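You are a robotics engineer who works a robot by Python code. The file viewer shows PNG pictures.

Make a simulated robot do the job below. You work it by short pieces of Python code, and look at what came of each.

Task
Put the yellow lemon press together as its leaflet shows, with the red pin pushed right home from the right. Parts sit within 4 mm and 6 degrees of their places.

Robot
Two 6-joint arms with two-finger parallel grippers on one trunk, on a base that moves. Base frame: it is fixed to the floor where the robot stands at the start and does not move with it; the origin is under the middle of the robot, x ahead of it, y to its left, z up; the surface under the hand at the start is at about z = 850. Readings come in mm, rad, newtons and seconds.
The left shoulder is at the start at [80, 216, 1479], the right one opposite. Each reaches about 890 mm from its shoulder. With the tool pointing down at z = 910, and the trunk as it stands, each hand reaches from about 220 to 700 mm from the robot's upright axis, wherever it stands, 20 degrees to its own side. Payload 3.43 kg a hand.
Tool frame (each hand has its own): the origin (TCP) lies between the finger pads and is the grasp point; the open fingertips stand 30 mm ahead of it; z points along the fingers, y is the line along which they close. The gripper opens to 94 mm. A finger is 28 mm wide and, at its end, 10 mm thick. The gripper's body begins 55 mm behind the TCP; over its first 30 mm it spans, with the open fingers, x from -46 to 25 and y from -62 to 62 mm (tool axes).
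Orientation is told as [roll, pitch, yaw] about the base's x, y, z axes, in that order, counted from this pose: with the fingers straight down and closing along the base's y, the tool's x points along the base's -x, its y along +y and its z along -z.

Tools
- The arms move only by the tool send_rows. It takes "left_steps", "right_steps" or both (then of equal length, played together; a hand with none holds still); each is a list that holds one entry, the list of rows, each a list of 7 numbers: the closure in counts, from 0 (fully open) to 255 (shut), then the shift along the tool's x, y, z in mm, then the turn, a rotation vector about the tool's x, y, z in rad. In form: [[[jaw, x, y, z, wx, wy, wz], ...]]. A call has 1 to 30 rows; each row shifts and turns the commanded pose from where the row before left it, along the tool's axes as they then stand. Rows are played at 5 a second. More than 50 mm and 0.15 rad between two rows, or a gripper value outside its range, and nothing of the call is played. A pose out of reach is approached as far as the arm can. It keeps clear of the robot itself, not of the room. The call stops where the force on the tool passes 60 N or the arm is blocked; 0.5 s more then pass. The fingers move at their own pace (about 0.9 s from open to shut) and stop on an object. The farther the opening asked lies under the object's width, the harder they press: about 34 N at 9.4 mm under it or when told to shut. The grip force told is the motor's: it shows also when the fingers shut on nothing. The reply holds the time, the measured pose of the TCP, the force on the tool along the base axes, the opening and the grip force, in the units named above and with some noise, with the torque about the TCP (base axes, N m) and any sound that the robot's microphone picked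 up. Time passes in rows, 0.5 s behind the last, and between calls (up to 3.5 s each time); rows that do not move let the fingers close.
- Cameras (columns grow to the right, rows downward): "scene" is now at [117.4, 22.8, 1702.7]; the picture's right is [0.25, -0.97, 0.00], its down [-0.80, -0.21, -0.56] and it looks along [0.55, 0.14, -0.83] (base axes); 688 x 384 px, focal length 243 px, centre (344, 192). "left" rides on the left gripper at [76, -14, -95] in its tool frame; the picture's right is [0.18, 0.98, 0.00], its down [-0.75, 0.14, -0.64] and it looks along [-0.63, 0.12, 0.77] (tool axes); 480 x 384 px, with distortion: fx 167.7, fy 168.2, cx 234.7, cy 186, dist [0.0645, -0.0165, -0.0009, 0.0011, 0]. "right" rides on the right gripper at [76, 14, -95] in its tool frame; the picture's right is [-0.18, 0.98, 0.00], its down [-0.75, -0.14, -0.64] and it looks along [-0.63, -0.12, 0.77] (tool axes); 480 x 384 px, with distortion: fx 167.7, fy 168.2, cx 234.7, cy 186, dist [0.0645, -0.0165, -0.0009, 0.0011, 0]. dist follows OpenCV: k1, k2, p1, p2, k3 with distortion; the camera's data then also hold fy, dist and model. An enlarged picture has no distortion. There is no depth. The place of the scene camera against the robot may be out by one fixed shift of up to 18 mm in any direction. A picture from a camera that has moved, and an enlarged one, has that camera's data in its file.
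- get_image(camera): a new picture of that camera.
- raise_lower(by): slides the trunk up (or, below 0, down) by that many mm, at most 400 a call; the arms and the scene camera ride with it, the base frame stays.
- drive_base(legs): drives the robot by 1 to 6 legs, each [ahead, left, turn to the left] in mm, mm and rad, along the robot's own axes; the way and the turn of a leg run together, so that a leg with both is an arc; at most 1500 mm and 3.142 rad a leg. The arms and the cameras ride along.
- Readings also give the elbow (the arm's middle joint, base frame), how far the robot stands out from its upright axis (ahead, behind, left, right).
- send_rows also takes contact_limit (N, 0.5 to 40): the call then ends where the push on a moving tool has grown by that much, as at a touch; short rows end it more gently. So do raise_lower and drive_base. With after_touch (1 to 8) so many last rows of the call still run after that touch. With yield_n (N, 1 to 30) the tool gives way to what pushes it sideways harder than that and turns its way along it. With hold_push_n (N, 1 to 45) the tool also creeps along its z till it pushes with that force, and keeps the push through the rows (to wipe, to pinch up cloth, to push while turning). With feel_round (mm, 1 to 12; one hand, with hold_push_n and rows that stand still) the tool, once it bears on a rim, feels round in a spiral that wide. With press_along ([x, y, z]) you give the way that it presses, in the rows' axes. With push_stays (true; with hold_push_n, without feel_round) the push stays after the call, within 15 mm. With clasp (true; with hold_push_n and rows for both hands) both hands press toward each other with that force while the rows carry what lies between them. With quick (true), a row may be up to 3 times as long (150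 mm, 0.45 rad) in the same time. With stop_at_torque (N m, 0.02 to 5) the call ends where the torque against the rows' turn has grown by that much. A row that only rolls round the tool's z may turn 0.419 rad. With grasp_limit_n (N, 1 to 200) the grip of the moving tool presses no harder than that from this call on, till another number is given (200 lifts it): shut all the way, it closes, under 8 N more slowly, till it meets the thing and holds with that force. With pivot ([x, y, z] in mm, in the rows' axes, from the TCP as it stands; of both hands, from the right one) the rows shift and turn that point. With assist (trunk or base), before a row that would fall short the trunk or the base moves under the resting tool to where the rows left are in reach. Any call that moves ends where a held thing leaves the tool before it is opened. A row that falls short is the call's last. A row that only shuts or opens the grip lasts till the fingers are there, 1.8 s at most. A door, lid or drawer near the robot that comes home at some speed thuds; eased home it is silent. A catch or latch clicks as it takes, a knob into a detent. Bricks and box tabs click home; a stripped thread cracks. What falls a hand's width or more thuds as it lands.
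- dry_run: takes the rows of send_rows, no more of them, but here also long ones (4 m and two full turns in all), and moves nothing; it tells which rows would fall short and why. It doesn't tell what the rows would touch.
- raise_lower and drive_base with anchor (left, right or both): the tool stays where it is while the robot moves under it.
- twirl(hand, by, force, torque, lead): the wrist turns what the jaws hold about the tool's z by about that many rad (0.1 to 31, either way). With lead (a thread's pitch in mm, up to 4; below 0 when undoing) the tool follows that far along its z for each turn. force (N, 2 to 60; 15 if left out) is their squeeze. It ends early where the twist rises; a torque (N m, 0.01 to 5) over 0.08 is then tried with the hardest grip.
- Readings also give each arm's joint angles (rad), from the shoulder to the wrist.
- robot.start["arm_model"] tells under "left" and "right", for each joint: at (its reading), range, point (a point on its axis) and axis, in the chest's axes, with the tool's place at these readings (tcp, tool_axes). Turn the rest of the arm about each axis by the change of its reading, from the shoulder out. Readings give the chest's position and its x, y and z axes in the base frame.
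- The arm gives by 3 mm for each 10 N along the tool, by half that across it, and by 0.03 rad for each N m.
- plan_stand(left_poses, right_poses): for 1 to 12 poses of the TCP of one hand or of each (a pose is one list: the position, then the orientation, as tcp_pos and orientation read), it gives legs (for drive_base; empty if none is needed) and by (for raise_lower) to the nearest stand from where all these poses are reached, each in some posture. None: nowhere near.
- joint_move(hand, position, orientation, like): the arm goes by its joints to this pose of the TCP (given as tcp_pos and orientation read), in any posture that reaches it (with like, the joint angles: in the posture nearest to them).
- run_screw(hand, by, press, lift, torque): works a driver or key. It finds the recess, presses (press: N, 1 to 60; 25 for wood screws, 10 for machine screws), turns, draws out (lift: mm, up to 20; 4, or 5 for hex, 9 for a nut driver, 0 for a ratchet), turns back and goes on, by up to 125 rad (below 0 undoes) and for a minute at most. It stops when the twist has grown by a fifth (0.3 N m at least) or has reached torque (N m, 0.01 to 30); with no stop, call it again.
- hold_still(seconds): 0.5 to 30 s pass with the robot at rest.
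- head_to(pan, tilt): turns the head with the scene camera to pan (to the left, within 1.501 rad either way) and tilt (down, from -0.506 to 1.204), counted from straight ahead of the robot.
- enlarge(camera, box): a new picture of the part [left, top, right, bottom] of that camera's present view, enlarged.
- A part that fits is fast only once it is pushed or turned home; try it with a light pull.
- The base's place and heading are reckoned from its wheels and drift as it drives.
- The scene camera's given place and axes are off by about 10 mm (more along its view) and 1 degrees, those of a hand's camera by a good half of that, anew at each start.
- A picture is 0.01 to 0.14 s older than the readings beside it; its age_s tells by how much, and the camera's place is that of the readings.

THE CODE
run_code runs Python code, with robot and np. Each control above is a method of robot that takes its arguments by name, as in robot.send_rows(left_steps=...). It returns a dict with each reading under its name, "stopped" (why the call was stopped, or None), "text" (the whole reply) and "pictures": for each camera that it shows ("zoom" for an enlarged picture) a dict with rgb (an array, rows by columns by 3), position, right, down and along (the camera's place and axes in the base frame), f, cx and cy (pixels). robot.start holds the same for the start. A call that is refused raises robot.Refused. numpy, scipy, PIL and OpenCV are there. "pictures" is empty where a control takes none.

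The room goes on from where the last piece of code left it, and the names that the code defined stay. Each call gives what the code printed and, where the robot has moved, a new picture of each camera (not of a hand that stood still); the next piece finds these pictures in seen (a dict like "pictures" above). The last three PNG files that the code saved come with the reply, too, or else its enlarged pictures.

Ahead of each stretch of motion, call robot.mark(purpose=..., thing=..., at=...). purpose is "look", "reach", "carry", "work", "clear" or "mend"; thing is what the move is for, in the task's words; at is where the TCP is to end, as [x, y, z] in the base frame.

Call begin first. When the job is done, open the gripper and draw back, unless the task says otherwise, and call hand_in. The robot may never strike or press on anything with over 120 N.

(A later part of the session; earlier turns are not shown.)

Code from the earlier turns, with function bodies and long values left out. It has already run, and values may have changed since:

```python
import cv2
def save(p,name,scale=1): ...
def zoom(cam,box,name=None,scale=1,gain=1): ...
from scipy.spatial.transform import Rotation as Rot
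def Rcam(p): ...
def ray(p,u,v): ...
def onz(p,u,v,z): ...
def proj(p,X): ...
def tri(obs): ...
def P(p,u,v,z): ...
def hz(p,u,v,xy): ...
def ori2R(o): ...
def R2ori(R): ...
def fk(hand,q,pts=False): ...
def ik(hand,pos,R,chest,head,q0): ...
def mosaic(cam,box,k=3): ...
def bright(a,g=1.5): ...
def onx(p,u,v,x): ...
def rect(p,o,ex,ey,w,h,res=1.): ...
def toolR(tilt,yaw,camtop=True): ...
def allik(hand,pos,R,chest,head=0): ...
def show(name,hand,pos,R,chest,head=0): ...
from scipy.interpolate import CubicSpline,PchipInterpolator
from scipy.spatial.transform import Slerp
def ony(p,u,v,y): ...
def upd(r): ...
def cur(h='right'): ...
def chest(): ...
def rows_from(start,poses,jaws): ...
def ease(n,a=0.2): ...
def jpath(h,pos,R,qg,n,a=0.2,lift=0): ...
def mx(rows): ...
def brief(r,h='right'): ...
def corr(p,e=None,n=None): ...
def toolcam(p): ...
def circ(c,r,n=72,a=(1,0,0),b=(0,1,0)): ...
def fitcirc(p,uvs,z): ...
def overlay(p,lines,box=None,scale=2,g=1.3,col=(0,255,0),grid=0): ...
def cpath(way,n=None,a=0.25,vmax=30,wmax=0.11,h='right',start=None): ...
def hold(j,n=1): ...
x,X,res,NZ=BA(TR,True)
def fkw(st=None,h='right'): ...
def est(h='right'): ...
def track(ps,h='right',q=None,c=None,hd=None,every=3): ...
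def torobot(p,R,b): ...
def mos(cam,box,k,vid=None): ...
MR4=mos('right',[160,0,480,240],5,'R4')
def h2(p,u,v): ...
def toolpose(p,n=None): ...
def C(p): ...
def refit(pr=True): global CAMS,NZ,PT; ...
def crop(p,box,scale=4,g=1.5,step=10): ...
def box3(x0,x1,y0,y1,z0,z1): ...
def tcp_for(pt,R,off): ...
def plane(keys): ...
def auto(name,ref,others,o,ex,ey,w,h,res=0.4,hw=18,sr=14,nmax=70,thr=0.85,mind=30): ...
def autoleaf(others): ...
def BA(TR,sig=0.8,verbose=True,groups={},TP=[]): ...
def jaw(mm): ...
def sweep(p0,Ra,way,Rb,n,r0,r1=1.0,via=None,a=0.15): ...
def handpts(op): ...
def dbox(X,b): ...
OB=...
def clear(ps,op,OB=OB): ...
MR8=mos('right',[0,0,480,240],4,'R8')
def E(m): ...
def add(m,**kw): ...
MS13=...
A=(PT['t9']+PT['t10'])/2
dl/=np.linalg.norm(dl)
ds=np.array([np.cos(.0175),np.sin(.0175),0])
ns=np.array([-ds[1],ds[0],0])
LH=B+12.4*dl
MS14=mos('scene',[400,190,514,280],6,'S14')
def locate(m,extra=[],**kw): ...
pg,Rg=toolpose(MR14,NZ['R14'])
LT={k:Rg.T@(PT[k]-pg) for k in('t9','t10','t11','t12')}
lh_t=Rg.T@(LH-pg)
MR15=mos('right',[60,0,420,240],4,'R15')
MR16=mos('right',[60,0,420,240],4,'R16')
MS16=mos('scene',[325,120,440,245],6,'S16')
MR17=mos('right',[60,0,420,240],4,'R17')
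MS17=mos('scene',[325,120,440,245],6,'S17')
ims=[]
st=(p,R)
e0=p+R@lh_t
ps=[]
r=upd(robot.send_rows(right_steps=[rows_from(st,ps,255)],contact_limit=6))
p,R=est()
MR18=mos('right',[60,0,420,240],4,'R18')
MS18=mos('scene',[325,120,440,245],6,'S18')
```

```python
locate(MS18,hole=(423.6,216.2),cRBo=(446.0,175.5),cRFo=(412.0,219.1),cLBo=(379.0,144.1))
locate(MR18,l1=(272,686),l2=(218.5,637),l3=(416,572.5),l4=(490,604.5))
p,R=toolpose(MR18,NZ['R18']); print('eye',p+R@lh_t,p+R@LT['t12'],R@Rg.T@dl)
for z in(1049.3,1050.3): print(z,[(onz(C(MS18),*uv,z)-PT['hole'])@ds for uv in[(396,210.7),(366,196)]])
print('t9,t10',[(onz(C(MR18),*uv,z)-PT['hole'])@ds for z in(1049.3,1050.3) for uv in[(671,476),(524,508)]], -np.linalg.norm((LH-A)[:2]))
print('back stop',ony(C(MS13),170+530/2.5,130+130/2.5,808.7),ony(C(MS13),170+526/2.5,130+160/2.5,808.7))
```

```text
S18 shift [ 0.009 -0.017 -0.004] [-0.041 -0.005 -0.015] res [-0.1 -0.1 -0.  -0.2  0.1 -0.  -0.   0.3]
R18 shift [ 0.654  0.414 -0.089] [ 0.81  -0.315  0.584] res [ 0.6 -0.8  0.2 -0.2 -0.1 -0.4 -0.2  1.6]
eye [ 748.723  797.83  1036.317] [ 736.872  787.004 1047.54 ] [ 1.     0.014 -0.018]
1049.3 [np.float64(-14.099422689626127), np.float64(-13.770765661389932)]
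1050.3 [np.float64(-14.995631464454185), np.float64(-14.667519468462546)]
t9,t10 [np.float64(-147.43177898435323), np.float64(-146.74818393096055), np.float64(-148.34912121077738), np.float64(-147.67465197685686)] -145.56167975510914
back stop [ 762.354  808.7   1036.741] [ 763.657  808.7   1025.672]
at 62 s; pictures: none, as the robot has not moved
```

```python
st=est()
ps=[(st[0]+ds*d,st[1]) for d in(.7,1.5,2.1)]
r=upd(robot.send_rows(right_steps=[rows_from(st,ps,255)])); brief(r)
MS19=mos('scene',[325,120,440,245],6,'S19'); save(crop(MS19,[350,135,460,265],8,1.9),'b.png')
```

```text
stopped: None | pos [642.9, 793.7, 1065.1] ori [0.001, -0.4, 0.012] F [-1.2, 1.2, -0.4] T [0.13, 0.0, 0.02] open 21.8 34.4 q [-0.599, 0.653, 0.0, 1.321, -0.325, -1.721, 0.855] chest [92.9, 513.0, 1428.1] base [91.8, 511.3, 0.362]
  > right joints allow a turn about the tool's z of: [2.094, -3.84]
at 62 s; pictures: scene, b.png
```

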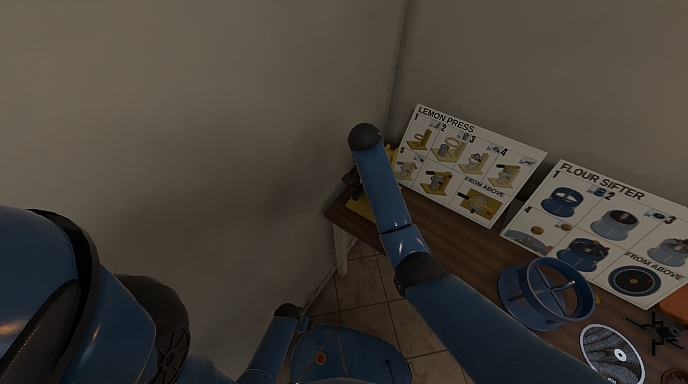

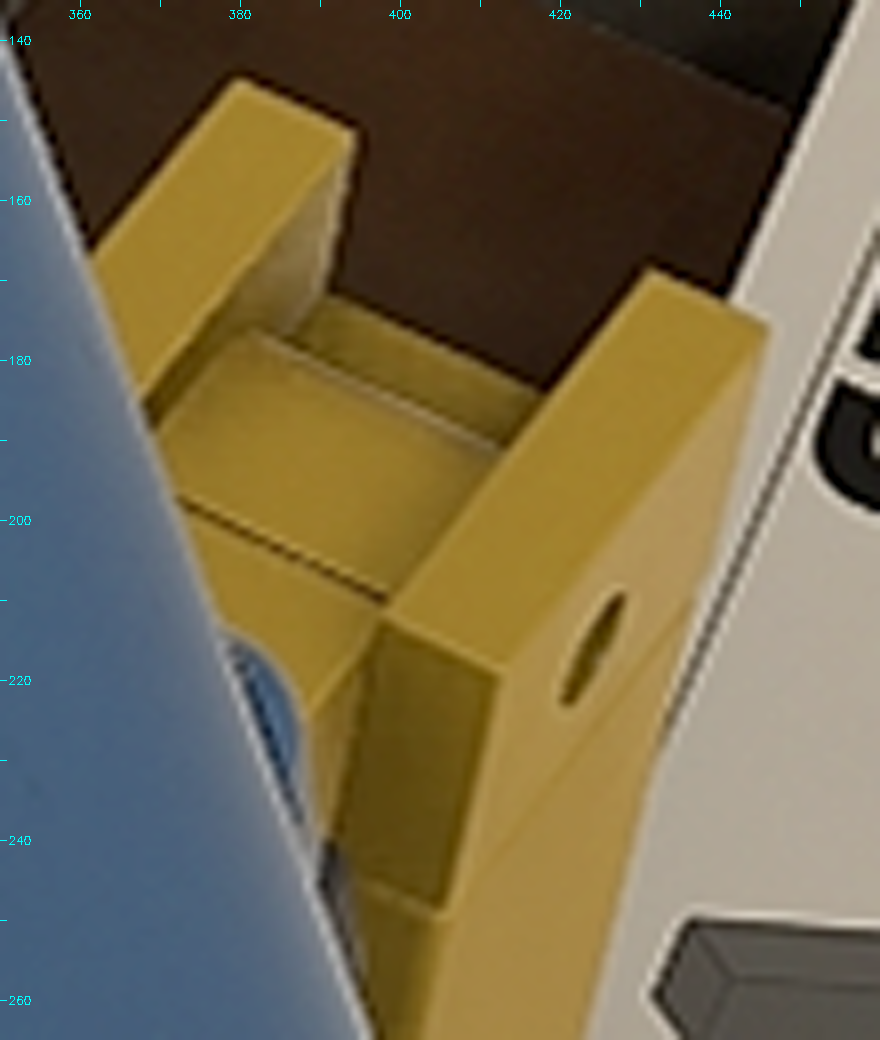

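```python
for z in(921,922.5,924): print(z,fitcirc(C(MR4),[(1011,850),(1025,824),(1062,814),(1115,830),(1144,873),(1130,903),(1085,916),(1035,895)],z),fitcirc(C(MR8),[(579,30),(600,112),(650,168),(710,184),(765,145),(783,80)],z))
print('flat',fitcirc(C(MR4),[(1028,850),(1072,816),(1120,836),(1137,870),(1090,902),(1045,883)],924),fitcirc(C(MR8),[(588,30),(612,110),(695,169),(748,135),(764,75),(745,10)],924))
for z in(904,906,908): print(z,fitcirc(C(MR4),[(973,890),(985,922),(1010,941),(1045,949),(1080,939)],z))
print('shaft at block',fitcirc(C(MR4),[(958,937),(968,956),(990,963),(1008,948)],885),PT['pin'])
c,n=plane([k for k in PT if k.startswith('autoL')]); ex=np.cross([0,0,1],n);ex/=np.linalg.norm(ex); ex*=np.sign(-ex[1]); ey=np.cross(n,ex); ey*=np.sign(-ey[2])
o=PT['l1']-ey*35-ex*5; o=o-n*((o-c)@n)
save(bright(rect(C(MS14),o,ex,ey,140,85,0.12)),'a.png')
Rp=toolR(90,0.9,False); tcp_p=np.array([563.7,646.5,938.7])
st=est()
ps=sweep(st[0],st[1],[st[0]+[-8,-2,32],[610,720,1090],[572,660,1020],tcp_p+[0,0,45],tcp_p+[0,0,26]],Rp,22,0.5,1.0,None,0.25)
OB['lev']=[520,762,784,810,1027,1052]; OB['dome']=[628,704,758,835,975,1030]; OB['sh']=[657,676,713,750,970,987]
print(clear(ps[4:],52)); track(ps,every=2); rows=rows_from(st,ps,jaw(52)); print(mx(rows)); print(robot.dry_run(right_steps=[rows])['text'])
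```

```text
921 (array([564.35, 645.49,  11.12]), np.float64(0.18)) (array([563.55, 645.82,  10.94]), np.float64(0.28))
922.5 (array([563.54, 646.41,  11.02]), np.float64(0.18)) (array([563.41, 646.17,  10.79]), np.float64(0.28))
924 (array([562.72, 647.33,  10.92]), np.float64(0.17)) (array([563.27, 646.52,  10.64]), np.float64(0.27))
flat (array([563.81, 646.19,   9.08]), np.float64(0.24)) (array([563.03, 646.13,   9.1 ]), np.float64(0.24))
904 (array([564.53, 645.11,  11.13]), np.float64(0.07))
906 (array([563.55, 646.23,  11.  ]), np.float64(0.07))
908 (array([562.56, 647.35,  10.88]), np.float64(0.07))
shaft at block (array([562.98, 646.7 ,   5.11]), np.float64(0.02)) [563.799 646.357 923.822]
{'ring': 55, 'col': 77, 'pin': 17, 'blk': 49, 'table': 83, 'plate': 82, 'wall': 69, 'lev': 9, 'dome': 32, 'sh': 58}
0 [ 643.  794. 1067.] [-0.6   0.65  0.    1.33 -0.33 -1.73  0.85] 0.0 elb [ 387.  543. 1163.] wr [ 563.  793. 1256.]
2 [ 640.  794. 1083.] [-0.6   0.66  0.    1.36 -0.33 -1.77  0.84] 0.0 elb [ 388.  546. 1165.] wr [ 560.  793. 1271.]
4 [ 634.  792. 1097.] [-0.61  0.66  0.    1.41 -0.33 -1.82  0.83] 0.0 elb [ 386.  547. 1165.] wr [ 554.  790. 1286.]
6 [ 624.  765. 1095.] [-0.6   0.59  0.    1.54 -0.34 -1.87  0.8 ] 0.0 elb [ 377.  528. 1147.] wr [ 544.  764. 1284.]
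8 [ 613.  727. 1091.] [-0.57  0.49  0.    1.7  -0.33 -1.92  0.76] 0.0 elb [ 365.  502. 1126.] wr [ 533.  726. 1280.]
10 [ 601.  703. 1081.] [-0.56  0.41  0.    1.79 -0.33 -1.93  0.74] 0.0 elb [ 352.  481. 1111.] wr [ 521.  702. 1270.]
12 [ 587.  682. 1058.] [-0.53  0.34  0.    1.83 -0.28 -1.94  0.75] 0.0 elb [ 342.  461. 1100.] wr [ 518.  681. 1251.]
14 [ 575.  665. 1029.] [-0.5   0.29  0.    1.84 -0.21 -1.94  0.75] 0.0 elb [ 334.  444. 1091.] wr [ 522.  664. 1227.]
16 [ 566.  650. 1001.] [-0.47  0.25  0.    1.81 -0.14 -1.93  0.76] 0.0 elb [ 328.  431. 1086.] wr [ 529.  650. 1202.]
18 [564. 646. 978.] [-0.44  0.25  0.    1.74 -0.07 -1.92  0.75] 0.0 elb [ 330.  428. 1086.] wr [ 543.  646. 1182.]
20 [564. 646. 966.] [-0.41  0.27  0.    1.68 -0.01 -1.93  0.75] 0.0 elb [ 338.  431. 1089.] wr [ 560.  646. 1171.]
21 [564. 646. 965.] [-0.41  0.28  0.    1.66  0.   -1.94  0.75] 0.0 elb [ 340.  432. 1090.] wr [ 564.  647. 1170.]
(np.float64(20.6), np.float64(0.04))
every row is in reach
at 62 s; pictures: scene, a.png
```

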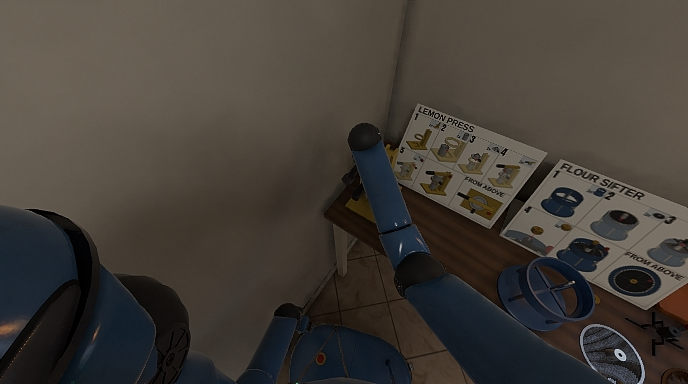

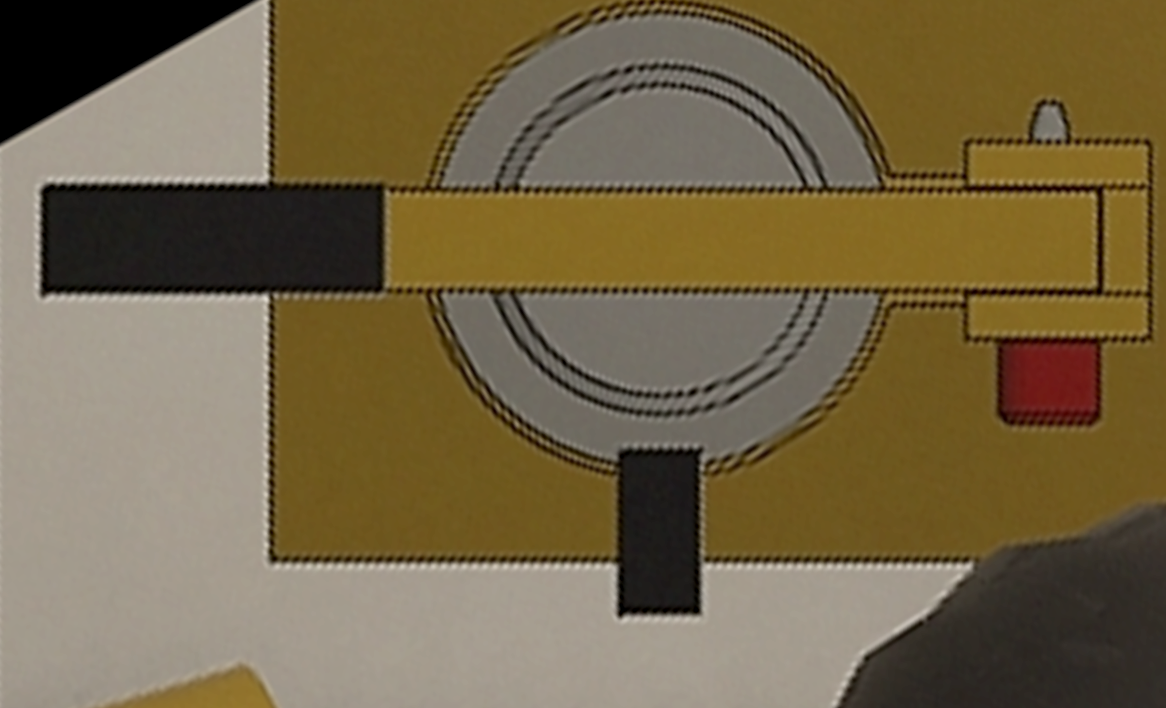

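```python
tcp_p=np.array([563.5,646.3,938.7])
st=est()
robot.mark(purpose='clear',thing='lever of the lemon press',at=(st[0]+[-10,-2,42]).tolist())
r=upd(robot.send_rows(right_steps=[rows_from(st,[(st[0]+ds*.7+ns*.3,st[1])],255)+hold(jaw(52),1)])); brief(r)
st=est()
ps=sweep(st[0],st[1],[st[0]+[-10,-2,42],[610,720,1096],[572,660,1020],tcp_p+[0,0,45],tcp_p+[0,0,26]],Rp,22,0.5,1.0,None,0.25)
print(clear(ps[4:],52)); rows=rows_from(st,ps,jaw(52)); d=robot.dry_run(right_steps=[rows])['text']; print(d)
if d.startswith('every'):
    robot.mark(purpose='reach',thing='red pin',at=tcp_p.tolist())
    r=upd(robot.send_rows(right_steps=[rows])); brief(r)
    MR20=mos('right',[120,0,480,384],4,'R20'); save(bright(MR20['rgb'],1.5),'a.png')
    MS20=mos('scene',[325,120,440,265],6,'S20'); save(overlay(MS20,[],None,1.5,1.9),'b.png')
```

```text
stopped: None | pos [643.9, 795.5, 1063.5] ori [0.001, -0.4, 0.012] F [-0.1, -0.6, 0.4] T [0.02, -0.01, 0.0] open 51.8 0.0 q [-0.599, 0.656, 0.0, 1.312, -0.325, -1.716, 0.855] chest [93.1, 513.0, 1428.1] base [91.8, 511.3, 0.361]
  > right joints allow a turn about the tool's z of: [2.094, -3.84]
{'ring': 56, 'col': 78, 'pin': 17, 'blk': 49, 'table': 83, 'plate': 82, 'wall': 67, 'lev': 17, 'dome': 38, 'sh': 59}
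every row is in reach
stopped: None | pos [562.8, 645.8, 964.1] ori [-0.001, 0.003, 0.015] F [1.0, 0.4, 0.1] T [-0.03, 0.0, 0.02] open 51.8 0.1 q [-0.405, 0.276, 0.0, 1.663, 0.0, -1.939, 0.749] chest [93.4, 513.1, 1428.1] base [91.8, 511.3, 0.361]
  > right joints allow a turn about the tool's z of: [2.269, -3.665]
at 68 s; pictures: scene, right, a.png, b.png
```

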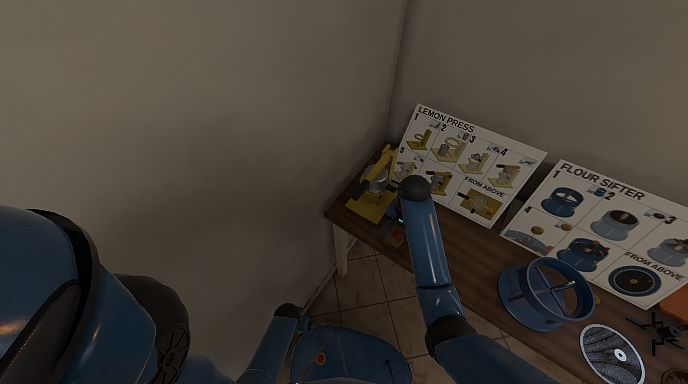

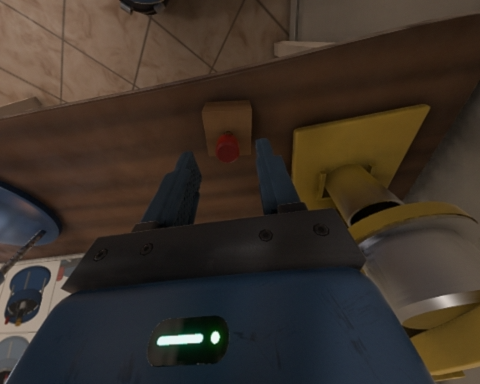

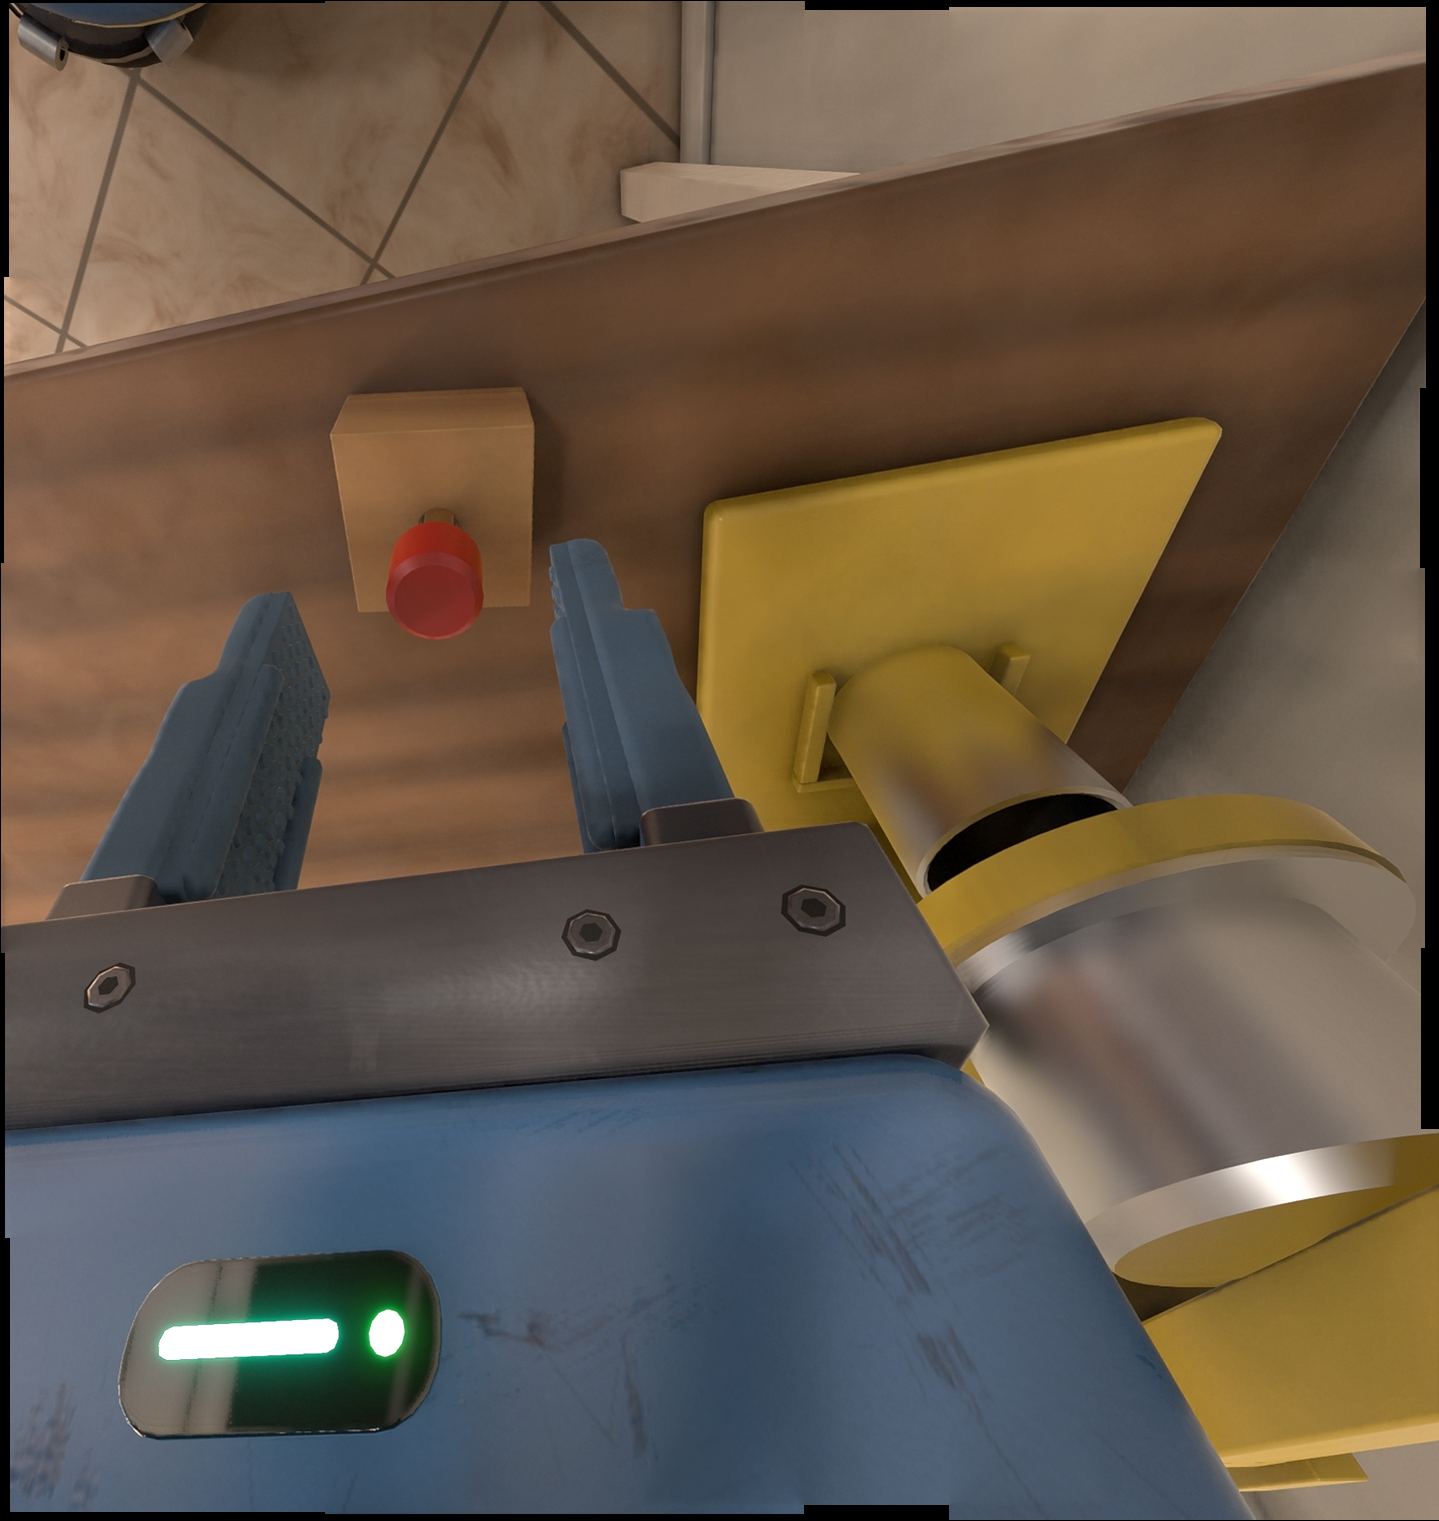

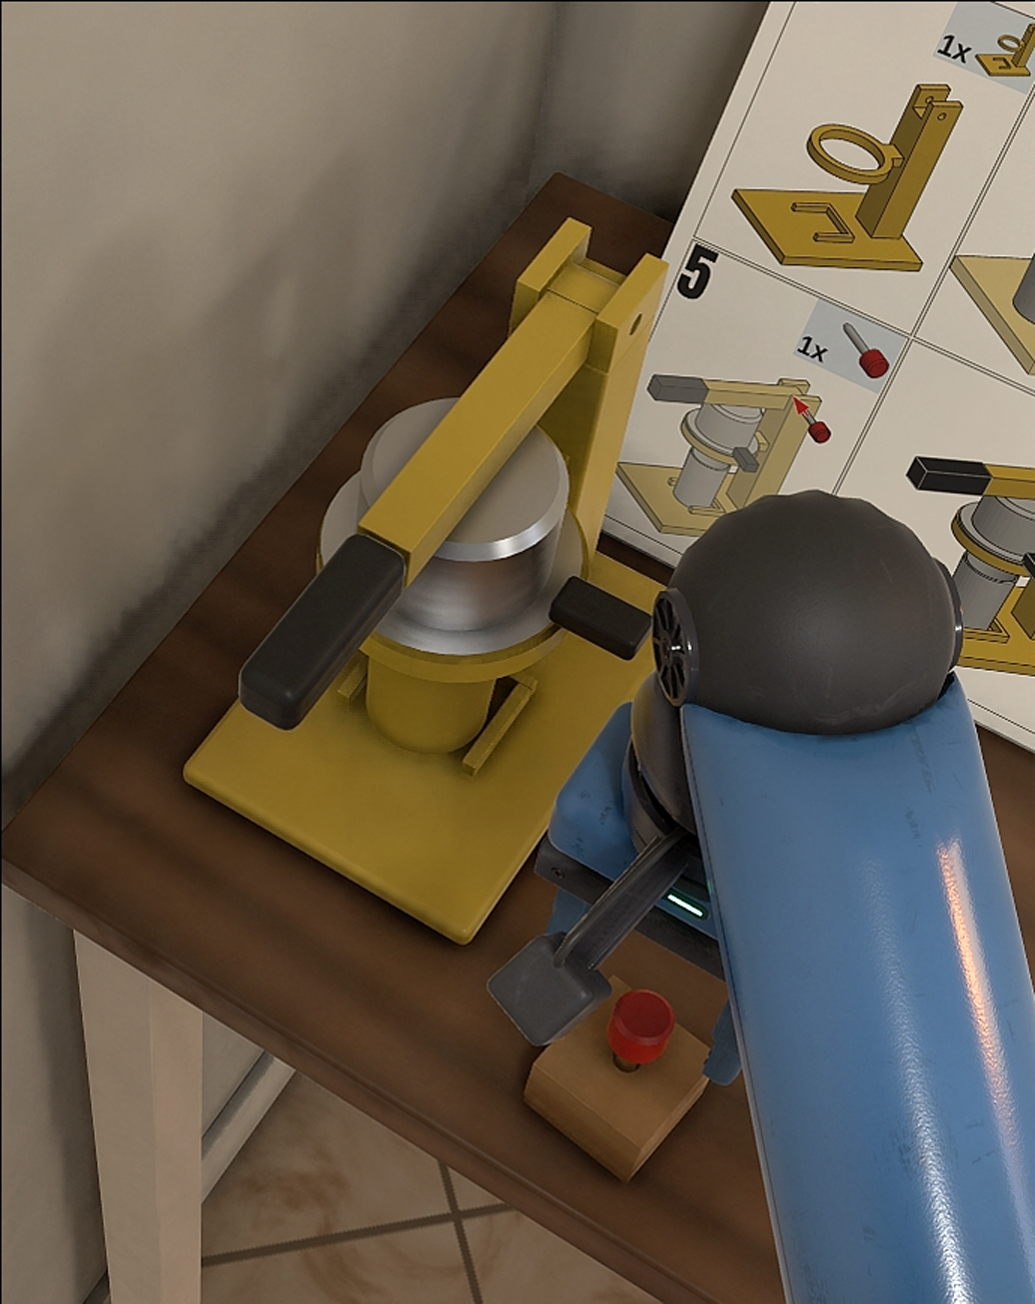

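```python
PT['pin']=np.array([563.5,646.25,924])
locate(MR20,pin=(435,601.5),blkFR=(331,435),blkFL=(534,425),blkBL=(530,605),blkBR=(358,612),fenceFRi=(836,682),fenceFRo=(817,686))
st=E(MR20); print(st[0],est()[0],fitcirc(C(MR20),[(386,595),(484,595),(435,640),(400,626),(470,626),(435,554)],922.5))
ps=cpath([(tcp_p,Rp)],vmax=8,start=st,a=.3)
r=upd(robot.send_rows(right_steps=[rows_from(st,ps,jaw(40))+hold(255,2)])); brief(r); print(est()[0])
MR21=mos('right',[120,60,480,240],4,'R21'); save(bright(MR21['rgb'],1.5),'a.png')
save(crop(MS20,[335,135,460,265],8,1.9),'b.png')
```

```text
R20 shift [ 0.81  -0.484 -0.656] [ 0.644 -0.491 -0.238] res [-0.6 -0.4  1.   0.1 -0.7  1.7 -0.6 -0.6  0.1 -1.3  0.6  0.9  0.4 -0.5]
[563.576 645.901 964.241] [563.61  645.93  964.293] (array([563.74, 646.28,  10.87]), np.float64(0.2))
stopped: None | pos [562.7, 644.7, 938.5] ori [-0.001, 0.003, 0.015] F [0.6, -1.0, 4.4] T [-0.02, -0.01, -0.01] open 20.2 33.8 q [-0.407, 0.264, 0.0, 1.599, 0.002, -1.864, 0.75] chest [93.0, 513.0, 1428.1] base [91.8, 511.3, 0.361]
  > right joints allow a turn about the tool's z of: [2.269, -3.665]
[563.31  646.126 938.902]
at 71 s; pictures: scene, right, a.png, b.png
```

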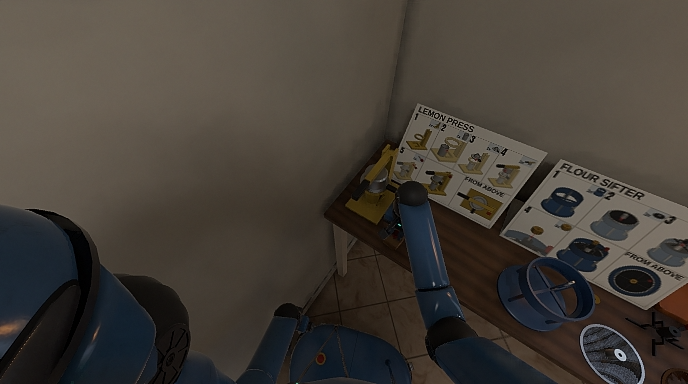

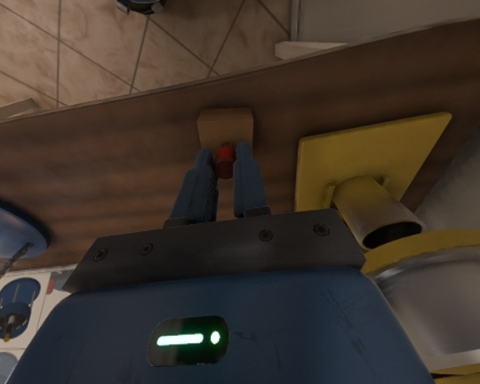

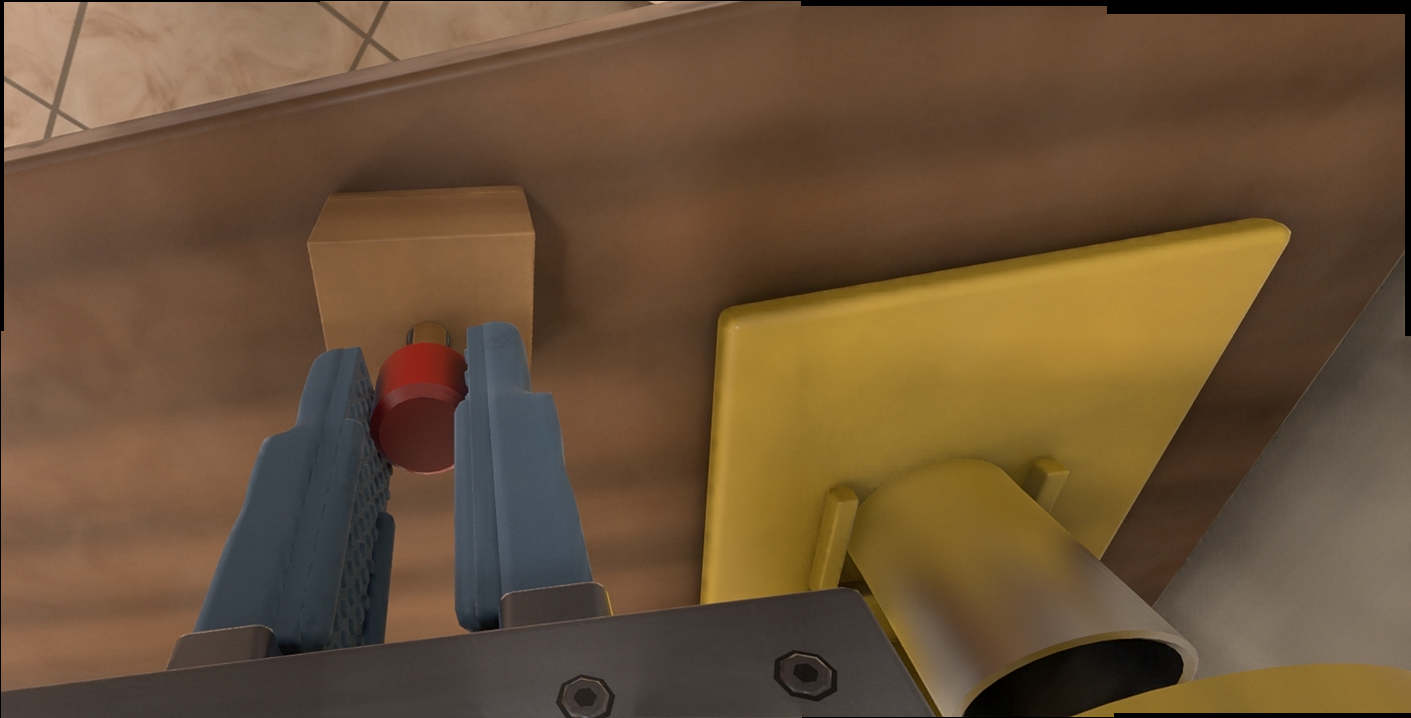

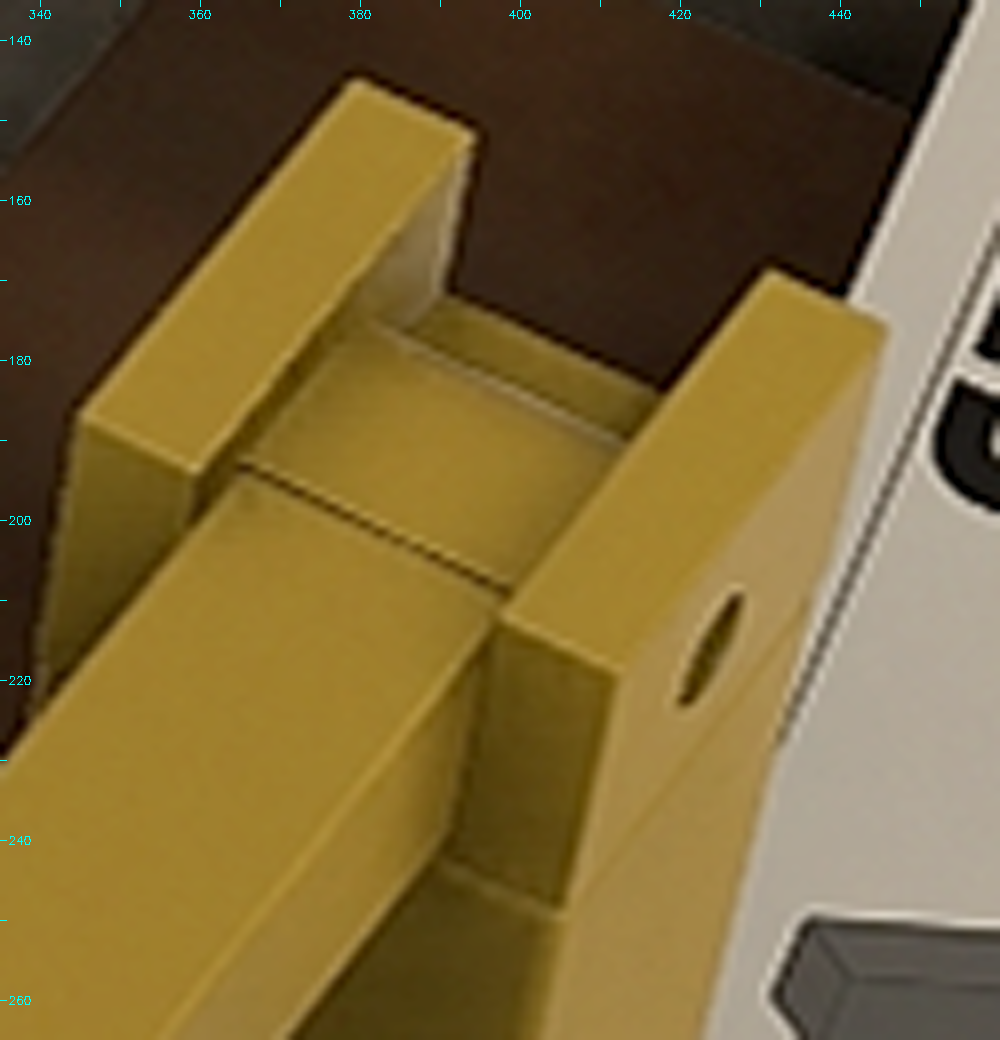

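```python
locate(MR21,blkFR=(307,243),blkFL=(535.5,232),fenceFRi=(859,500),fenceFRo=(836,505))
st=E(MR21); pin_t=np.array([0,0,84.7]); print(st[0])
ds=np.array([np.cos(.016),np.sin(.016),0]); ns=np.array([-ds[1],ds[0],0])
Rpi=np.c_[-ds,np.cross(ns,-ds),ns]; H=PT['hole'].copy(); print(H)
lift=[(st[0]+[0,0,d],st[1]) for d in(2,6,12,20,29,39)]
t0=lift[-1][0]+st[1]@pin_t
W=np.array([t0,t0+[6,4,30],[630,668,985],[715,700,1032],H-ns*32,H-ns*8]); s=np.r_[0,np.cumsum(np.linalg.norm(np.diff(W,axis=0),axis=1))]; sp=PchipInterpolator(s,W)
n=22; v=np.minimum(1,np.minimum(.65+np.arange(n)*.12,(n-np.arange(n)-.5)/6)); u=np.cumsum(v)/v.sum(); w=np.r_[ease(18,.2),np.ones(4)]
sl=Slerp([0,1],Rot.from_matrix([st[1],Rpi]))
ps=lift+[(sp(a*s[-1])-sl(min(b,1)).as_matrix()@pin_t,sl(min(b,1)).as_matrix()) for a,b in zip(u,w)]
print(clear(ps[6:],22)); print({k:round(dbox(np.array([p+R@pin_t for p,R in ps[6:]]),b)) for k,b in OB.items()}); track(ps,every=2)
rows=rows_from(st,ps,255); print(mx(rows)); d=robot.dry_run(right_steps=[rows])['text']; print(d)
if d.startswith('every') and mx(rows)[1]<.15:
    robot.mark(purpose='carry',thing='red pin',at=ps[-1][0].tolist())
    r=upd(robot.send_rows(right_steps=[rows])); brief(r); p,R=est(); print(p+R@pin_t,Rot.from_matrix(R@Rpi.T).as_rotvec())
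    MR22=mos('right',[0,0,480,240],4,'R22'); save(bright(MR22['rgb'],1.5),'a.png')
    MS22=mos('scene',[325,120,440,245],6,'S22'); save(overlay(MS22,[],None,1.5,1.9),'b.png')
```

```text
R21 shift [ 1.784  0.653 -1.705] [-0.238  0.545  2.573] res [ 1.2 -0.  -1.8  2.1 -0.2 -0.3  1.5 -2.7]
[563.431 646.651 938.714]
[ 750.839  775.757 1039.254]
{'ring': 57, 'col': 62, 'pin': 35, 'blk': 72, 'table': 106, 'plate': 110, 'wall': 212, 'lev': 71, 'dome': 53, 'sh': 69}
{'ring': 70, 'col': 7, 'pin': 0, 'blk': 18, 'table': 52, 'plate': 88, 'wall': 157, 'lev': 16, 'dome': 48, 'sh': 40}
0 [563. 647. 941.] [-0.41  0.26  0.    1.61  0.   -1.87  0.75] 0.0 elb [ 337.  429. 1088.] wr [ 564.  647. 1146.]
2 [563. 647. 951.] [-0.41  0.27  0.    1.63  0.   -1.9   0.75] 0.0 elb [ 338.  430. 1089.] wr [ 564.  647. 1156.]
4 [563. 647. 968.] [-0.41  0.28  0.    1.67  0.   -1.95  0.75] 0.0 elb [ 341.  433. 1090.] wr [ 564.  647. 1173.]
6 [565. 647. 989.] [-0.4   0.29  0.    1.72  0.01 -2.    0.75] 0.0 elb [ 345.  435. 1092.] wr [ 565.  644. 1194.]
7 [ 568.  644. 1001.] [-0.38  0.29  0.    1.76  0.05 -2.01  0.74] 1.2 elb [ 346.  431. 1091.] wr [ 568.  632. 1205.]
8 [ 572.  640. 1013.] [-0.33  0.28  0.    1.82  0.12 -2.01  0.73] 0.0 elb [ 347.  425. 1090.] wr [ 573.  613. 1216.]
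10 [ 592.  629. 1034.] [-0.2   0.25  0.    1.89  0.32 -1.94  0.69] 0.0 elb [ 350.  406. 1086.] wr [ 594.  558. 1226.]
12 [ 619.  619. 1048.] [-0.06  0.25  0.    1.88  0.54 -1.83  0.63] 0.0 elb [ 357.  390. 1086.] wr [ 621.  509. 1220.]
14 [ 645.  612. 1055.] [ 0.05  0.25  0.    1.8   0.75 -1.72  0.54] 0.0 elb [ 363.  377. 1086.] wr [ 648.  468. 1200.]
16 [ 674.  610. 1059.] [ 0.14  0.28  0.    1.66  0.97 -1.6   0.42] 0.0 elb [ 375.  369. 1090.] wr [ 677.  437. 1169.]
18 [ 703.  613. 1056.] [ 0.18  0.33  0.    1.45  1.19 -1.5   0.25] 0.0 elb [ 392.  365. 1097.] wr [ 706.  420. 1127.]
20 [ 728.  625. 1046.] [ 0.19  0.41  0.    1.17  1.43 -1.42  0.02] 0.0 elb [ 419.  369. 1110.] wr [ 732.  422. 1074.]
22 [ 751.  650. 1040.] [ 0.15  0.53  0.    0.87  1.59 -1.38 -0.17] 0.0 elb [ 454.  383. 1134.] wr [ 754.  445. 1043.]
24 [ 753.  670. 1039.] [ 0.12  0.56  0.    0.8   1.62 -1.35 -0.22] 0.0 elb [ 462.  393. 1142.] wr [ 756.  465. 1039.]
26 [ 752.  682. 1039.] [ 0.1   0.58  0.    0.77  1.63 -1.33 -0.23] 0.0 elb [ 464.  398. 1145.] wr [ 756.  477. 1039.]
27 [ 752.  683. 1039.] [ 0.09  0.58  0.    0.77  1.63 -1.33 -0.23] 0.0 elb [ 465.  399. 1145.] wr [ 756.  478. 1039.]
(np.float64(18.4), np.float64(0.109))
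every row is in reach
stopped: None | pos [752.5, 681.8, 1039.2] ori [1.572, -0.006, 0.02] F [0.2, -0.1, 0.8] T [-0.01, 0.01, -0.01] open 20.2 34.4 q [0.094, 0.585, 0.0, 0.761, 1.627, -1.332, -0.237] chest [93.3, 513.0, 1428.1] base [91.8, 511.3, 0.361]
  > right joints allow a turn about the tool's z of: [3.142, -2.793]
[ 751.36   767.159 1039.678] [ 0.001 -0.006  0.004]
at 77 s; pictures: scene, right, a.png, b.png
```

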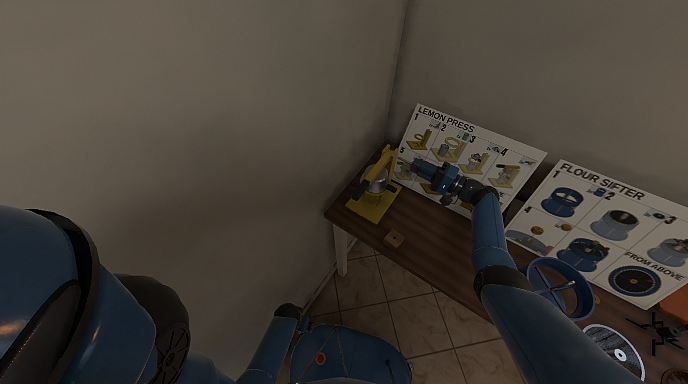

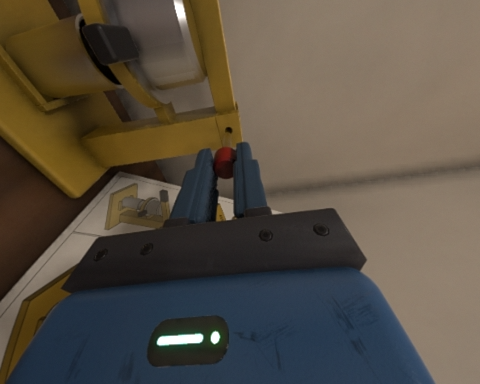

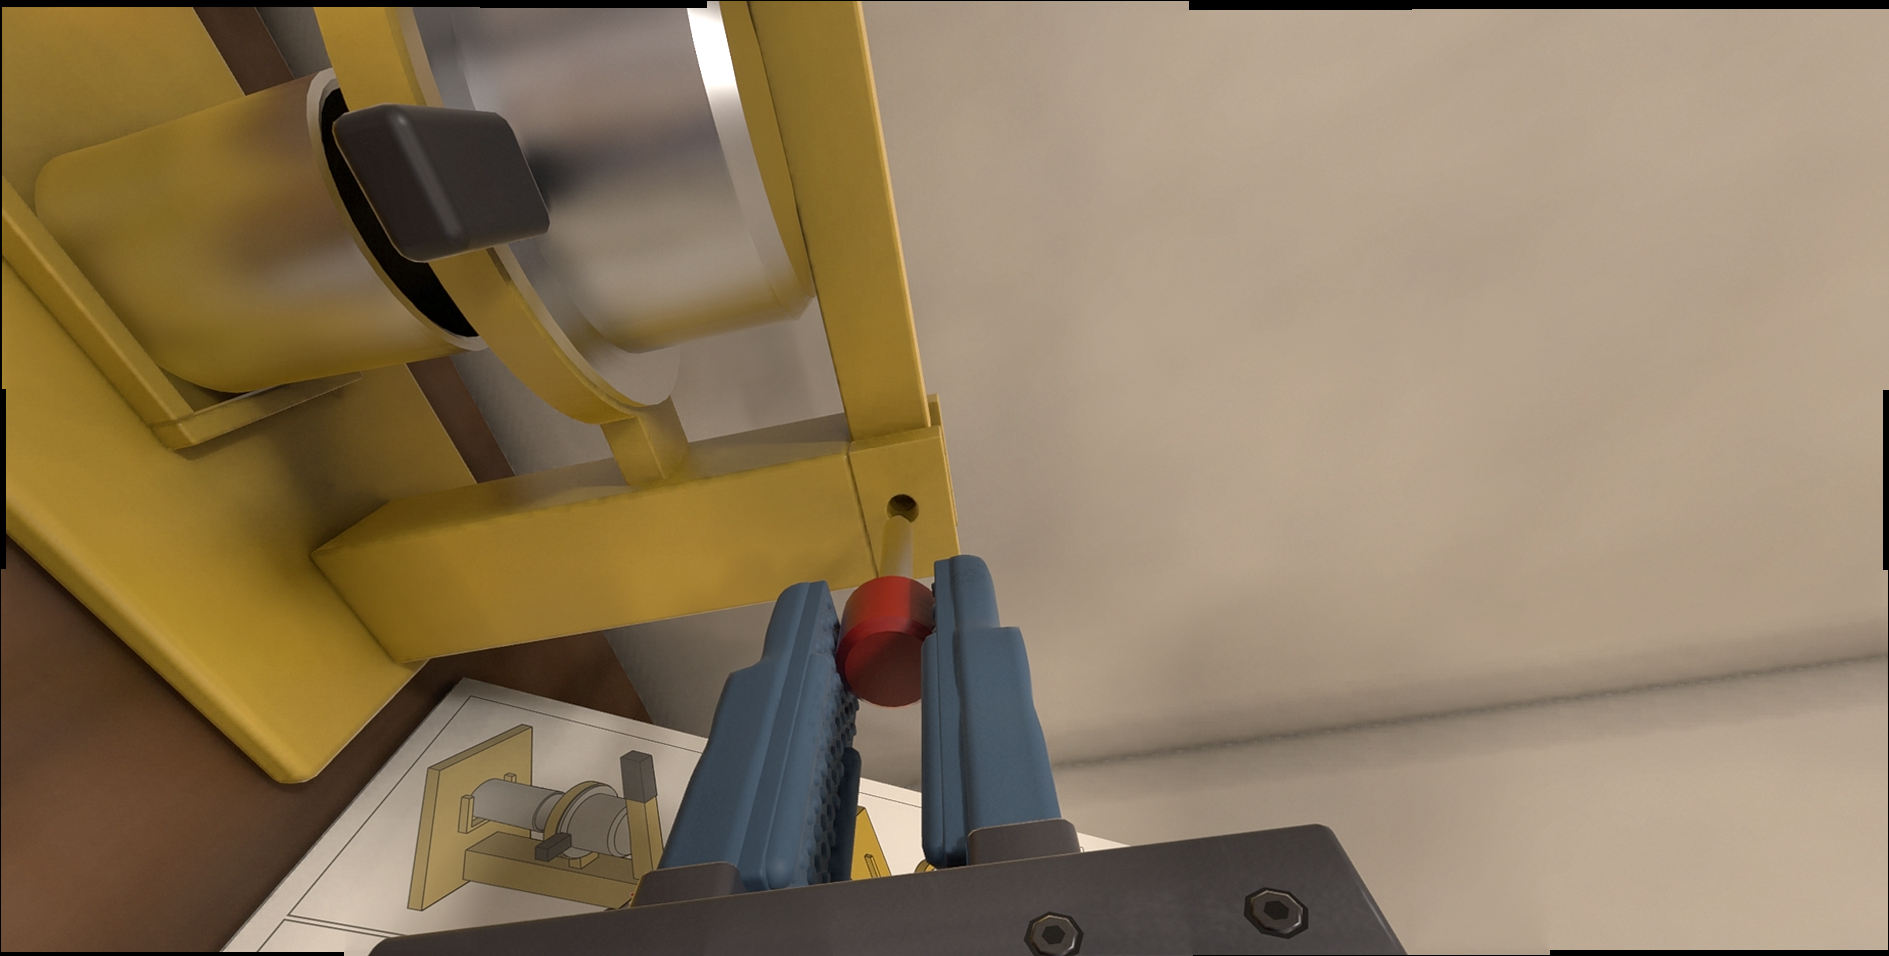

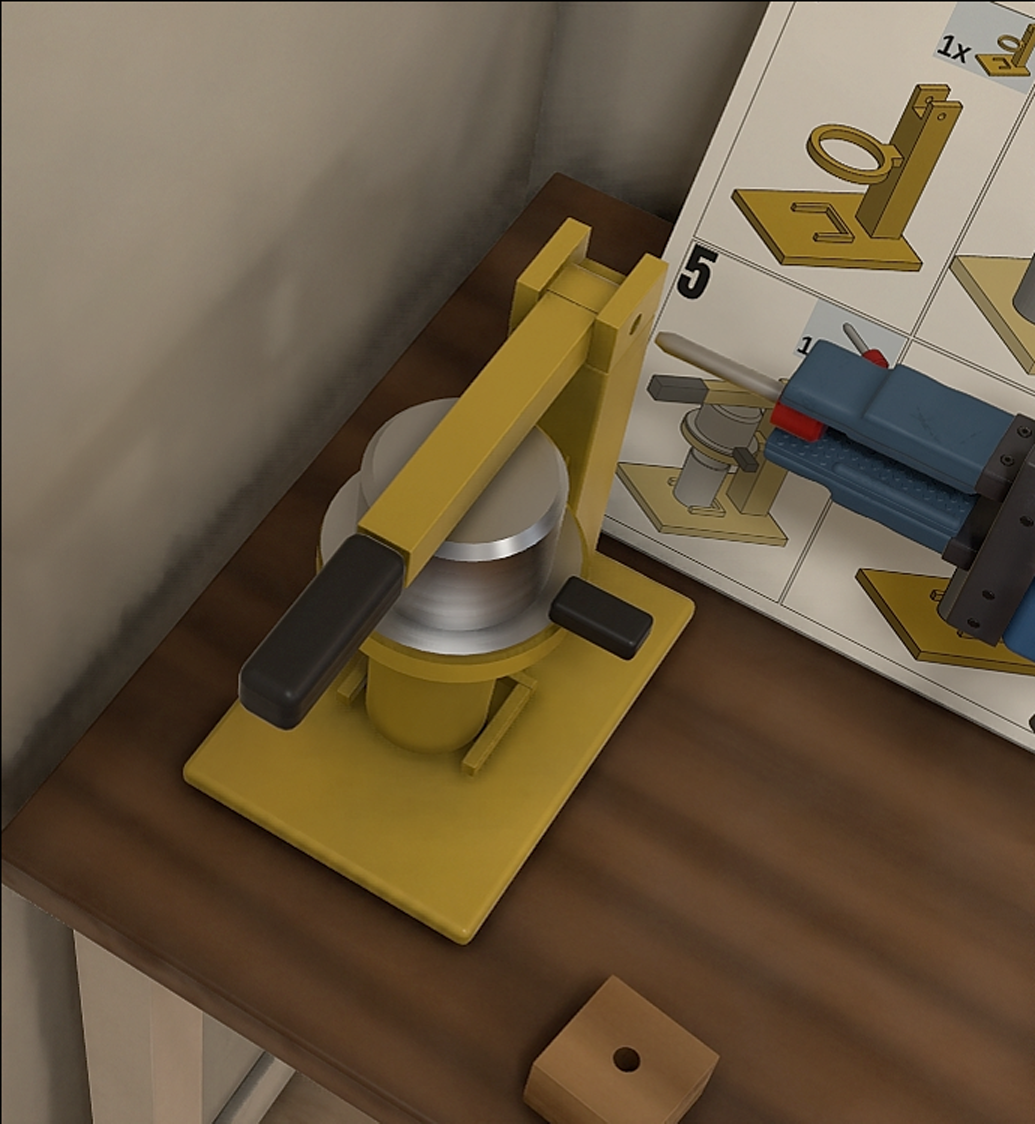

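```python
R22b=mos('right',[188,105,268,169],6,'R22')
locate(MS22,hole=(423.8,216.3),cRBo=(446.2,175.6),cRFo=(412.2,219.1),cLBo=(379.1,144.1))
locate(MR22,hole=(902.5,509),cRFo=(943,436.5),cRFlow=(849,454),brk=(664,478),fenceBR=(191,448))
H=PT['hole']
def tube(cam,a,b,r):
    d=(b-a)/np.linalg.norm(b-a); w=np.cross(d,cam['position']-a); w/=np.linalg.norm(w); return [np.array([a+s*r*w,b+s*r*w]) for s in(-1,1)]
def pinover(m,box,sc,g=1.6):
    c=C(m); return overlay(c,tube(c,H-ns*62,H,4)+[circ(H,4.6,a=ds,b=(0,0,1)),[H-ns*10]],box,sc,g)
save(np.vstack([pinover(MS22,[400,195,560,295],8,1.9),crop(MS22,[400,195,560,295],8,1.9)]),'a.png')
u,v=proj(C(R22b),H)[0].astype(int); bx=[u-70,v-45,u+60,v+135]
save(np.hstack([pinover(R22b,bx,6),crop(R22b,bx,6,1.6)]),'b.png')
p,R=toolpose(MR22,NZ['R22']); print(p+R@pin_t-H,R[:,2])
```

```text
S22 shift [ 0.002 -0.003 -0.006] [-0.018  0.006  0.009] res [-0.1 -0.1 -0.  -0.2  0.1  0.   0.   0.3]
R22 shift [ 0.291  0.364 -2.327] [-0.404  1.919 -0.403] res [ 0.6  1.5 -1.5 -0.5 -0.3  1.4  0.1 -0.7  0.3 -1.3]
[-0.096 -7.652 -0.758] [-0.021  1.    -0.001]
at 77 s; pictures: a.png, b.png
```

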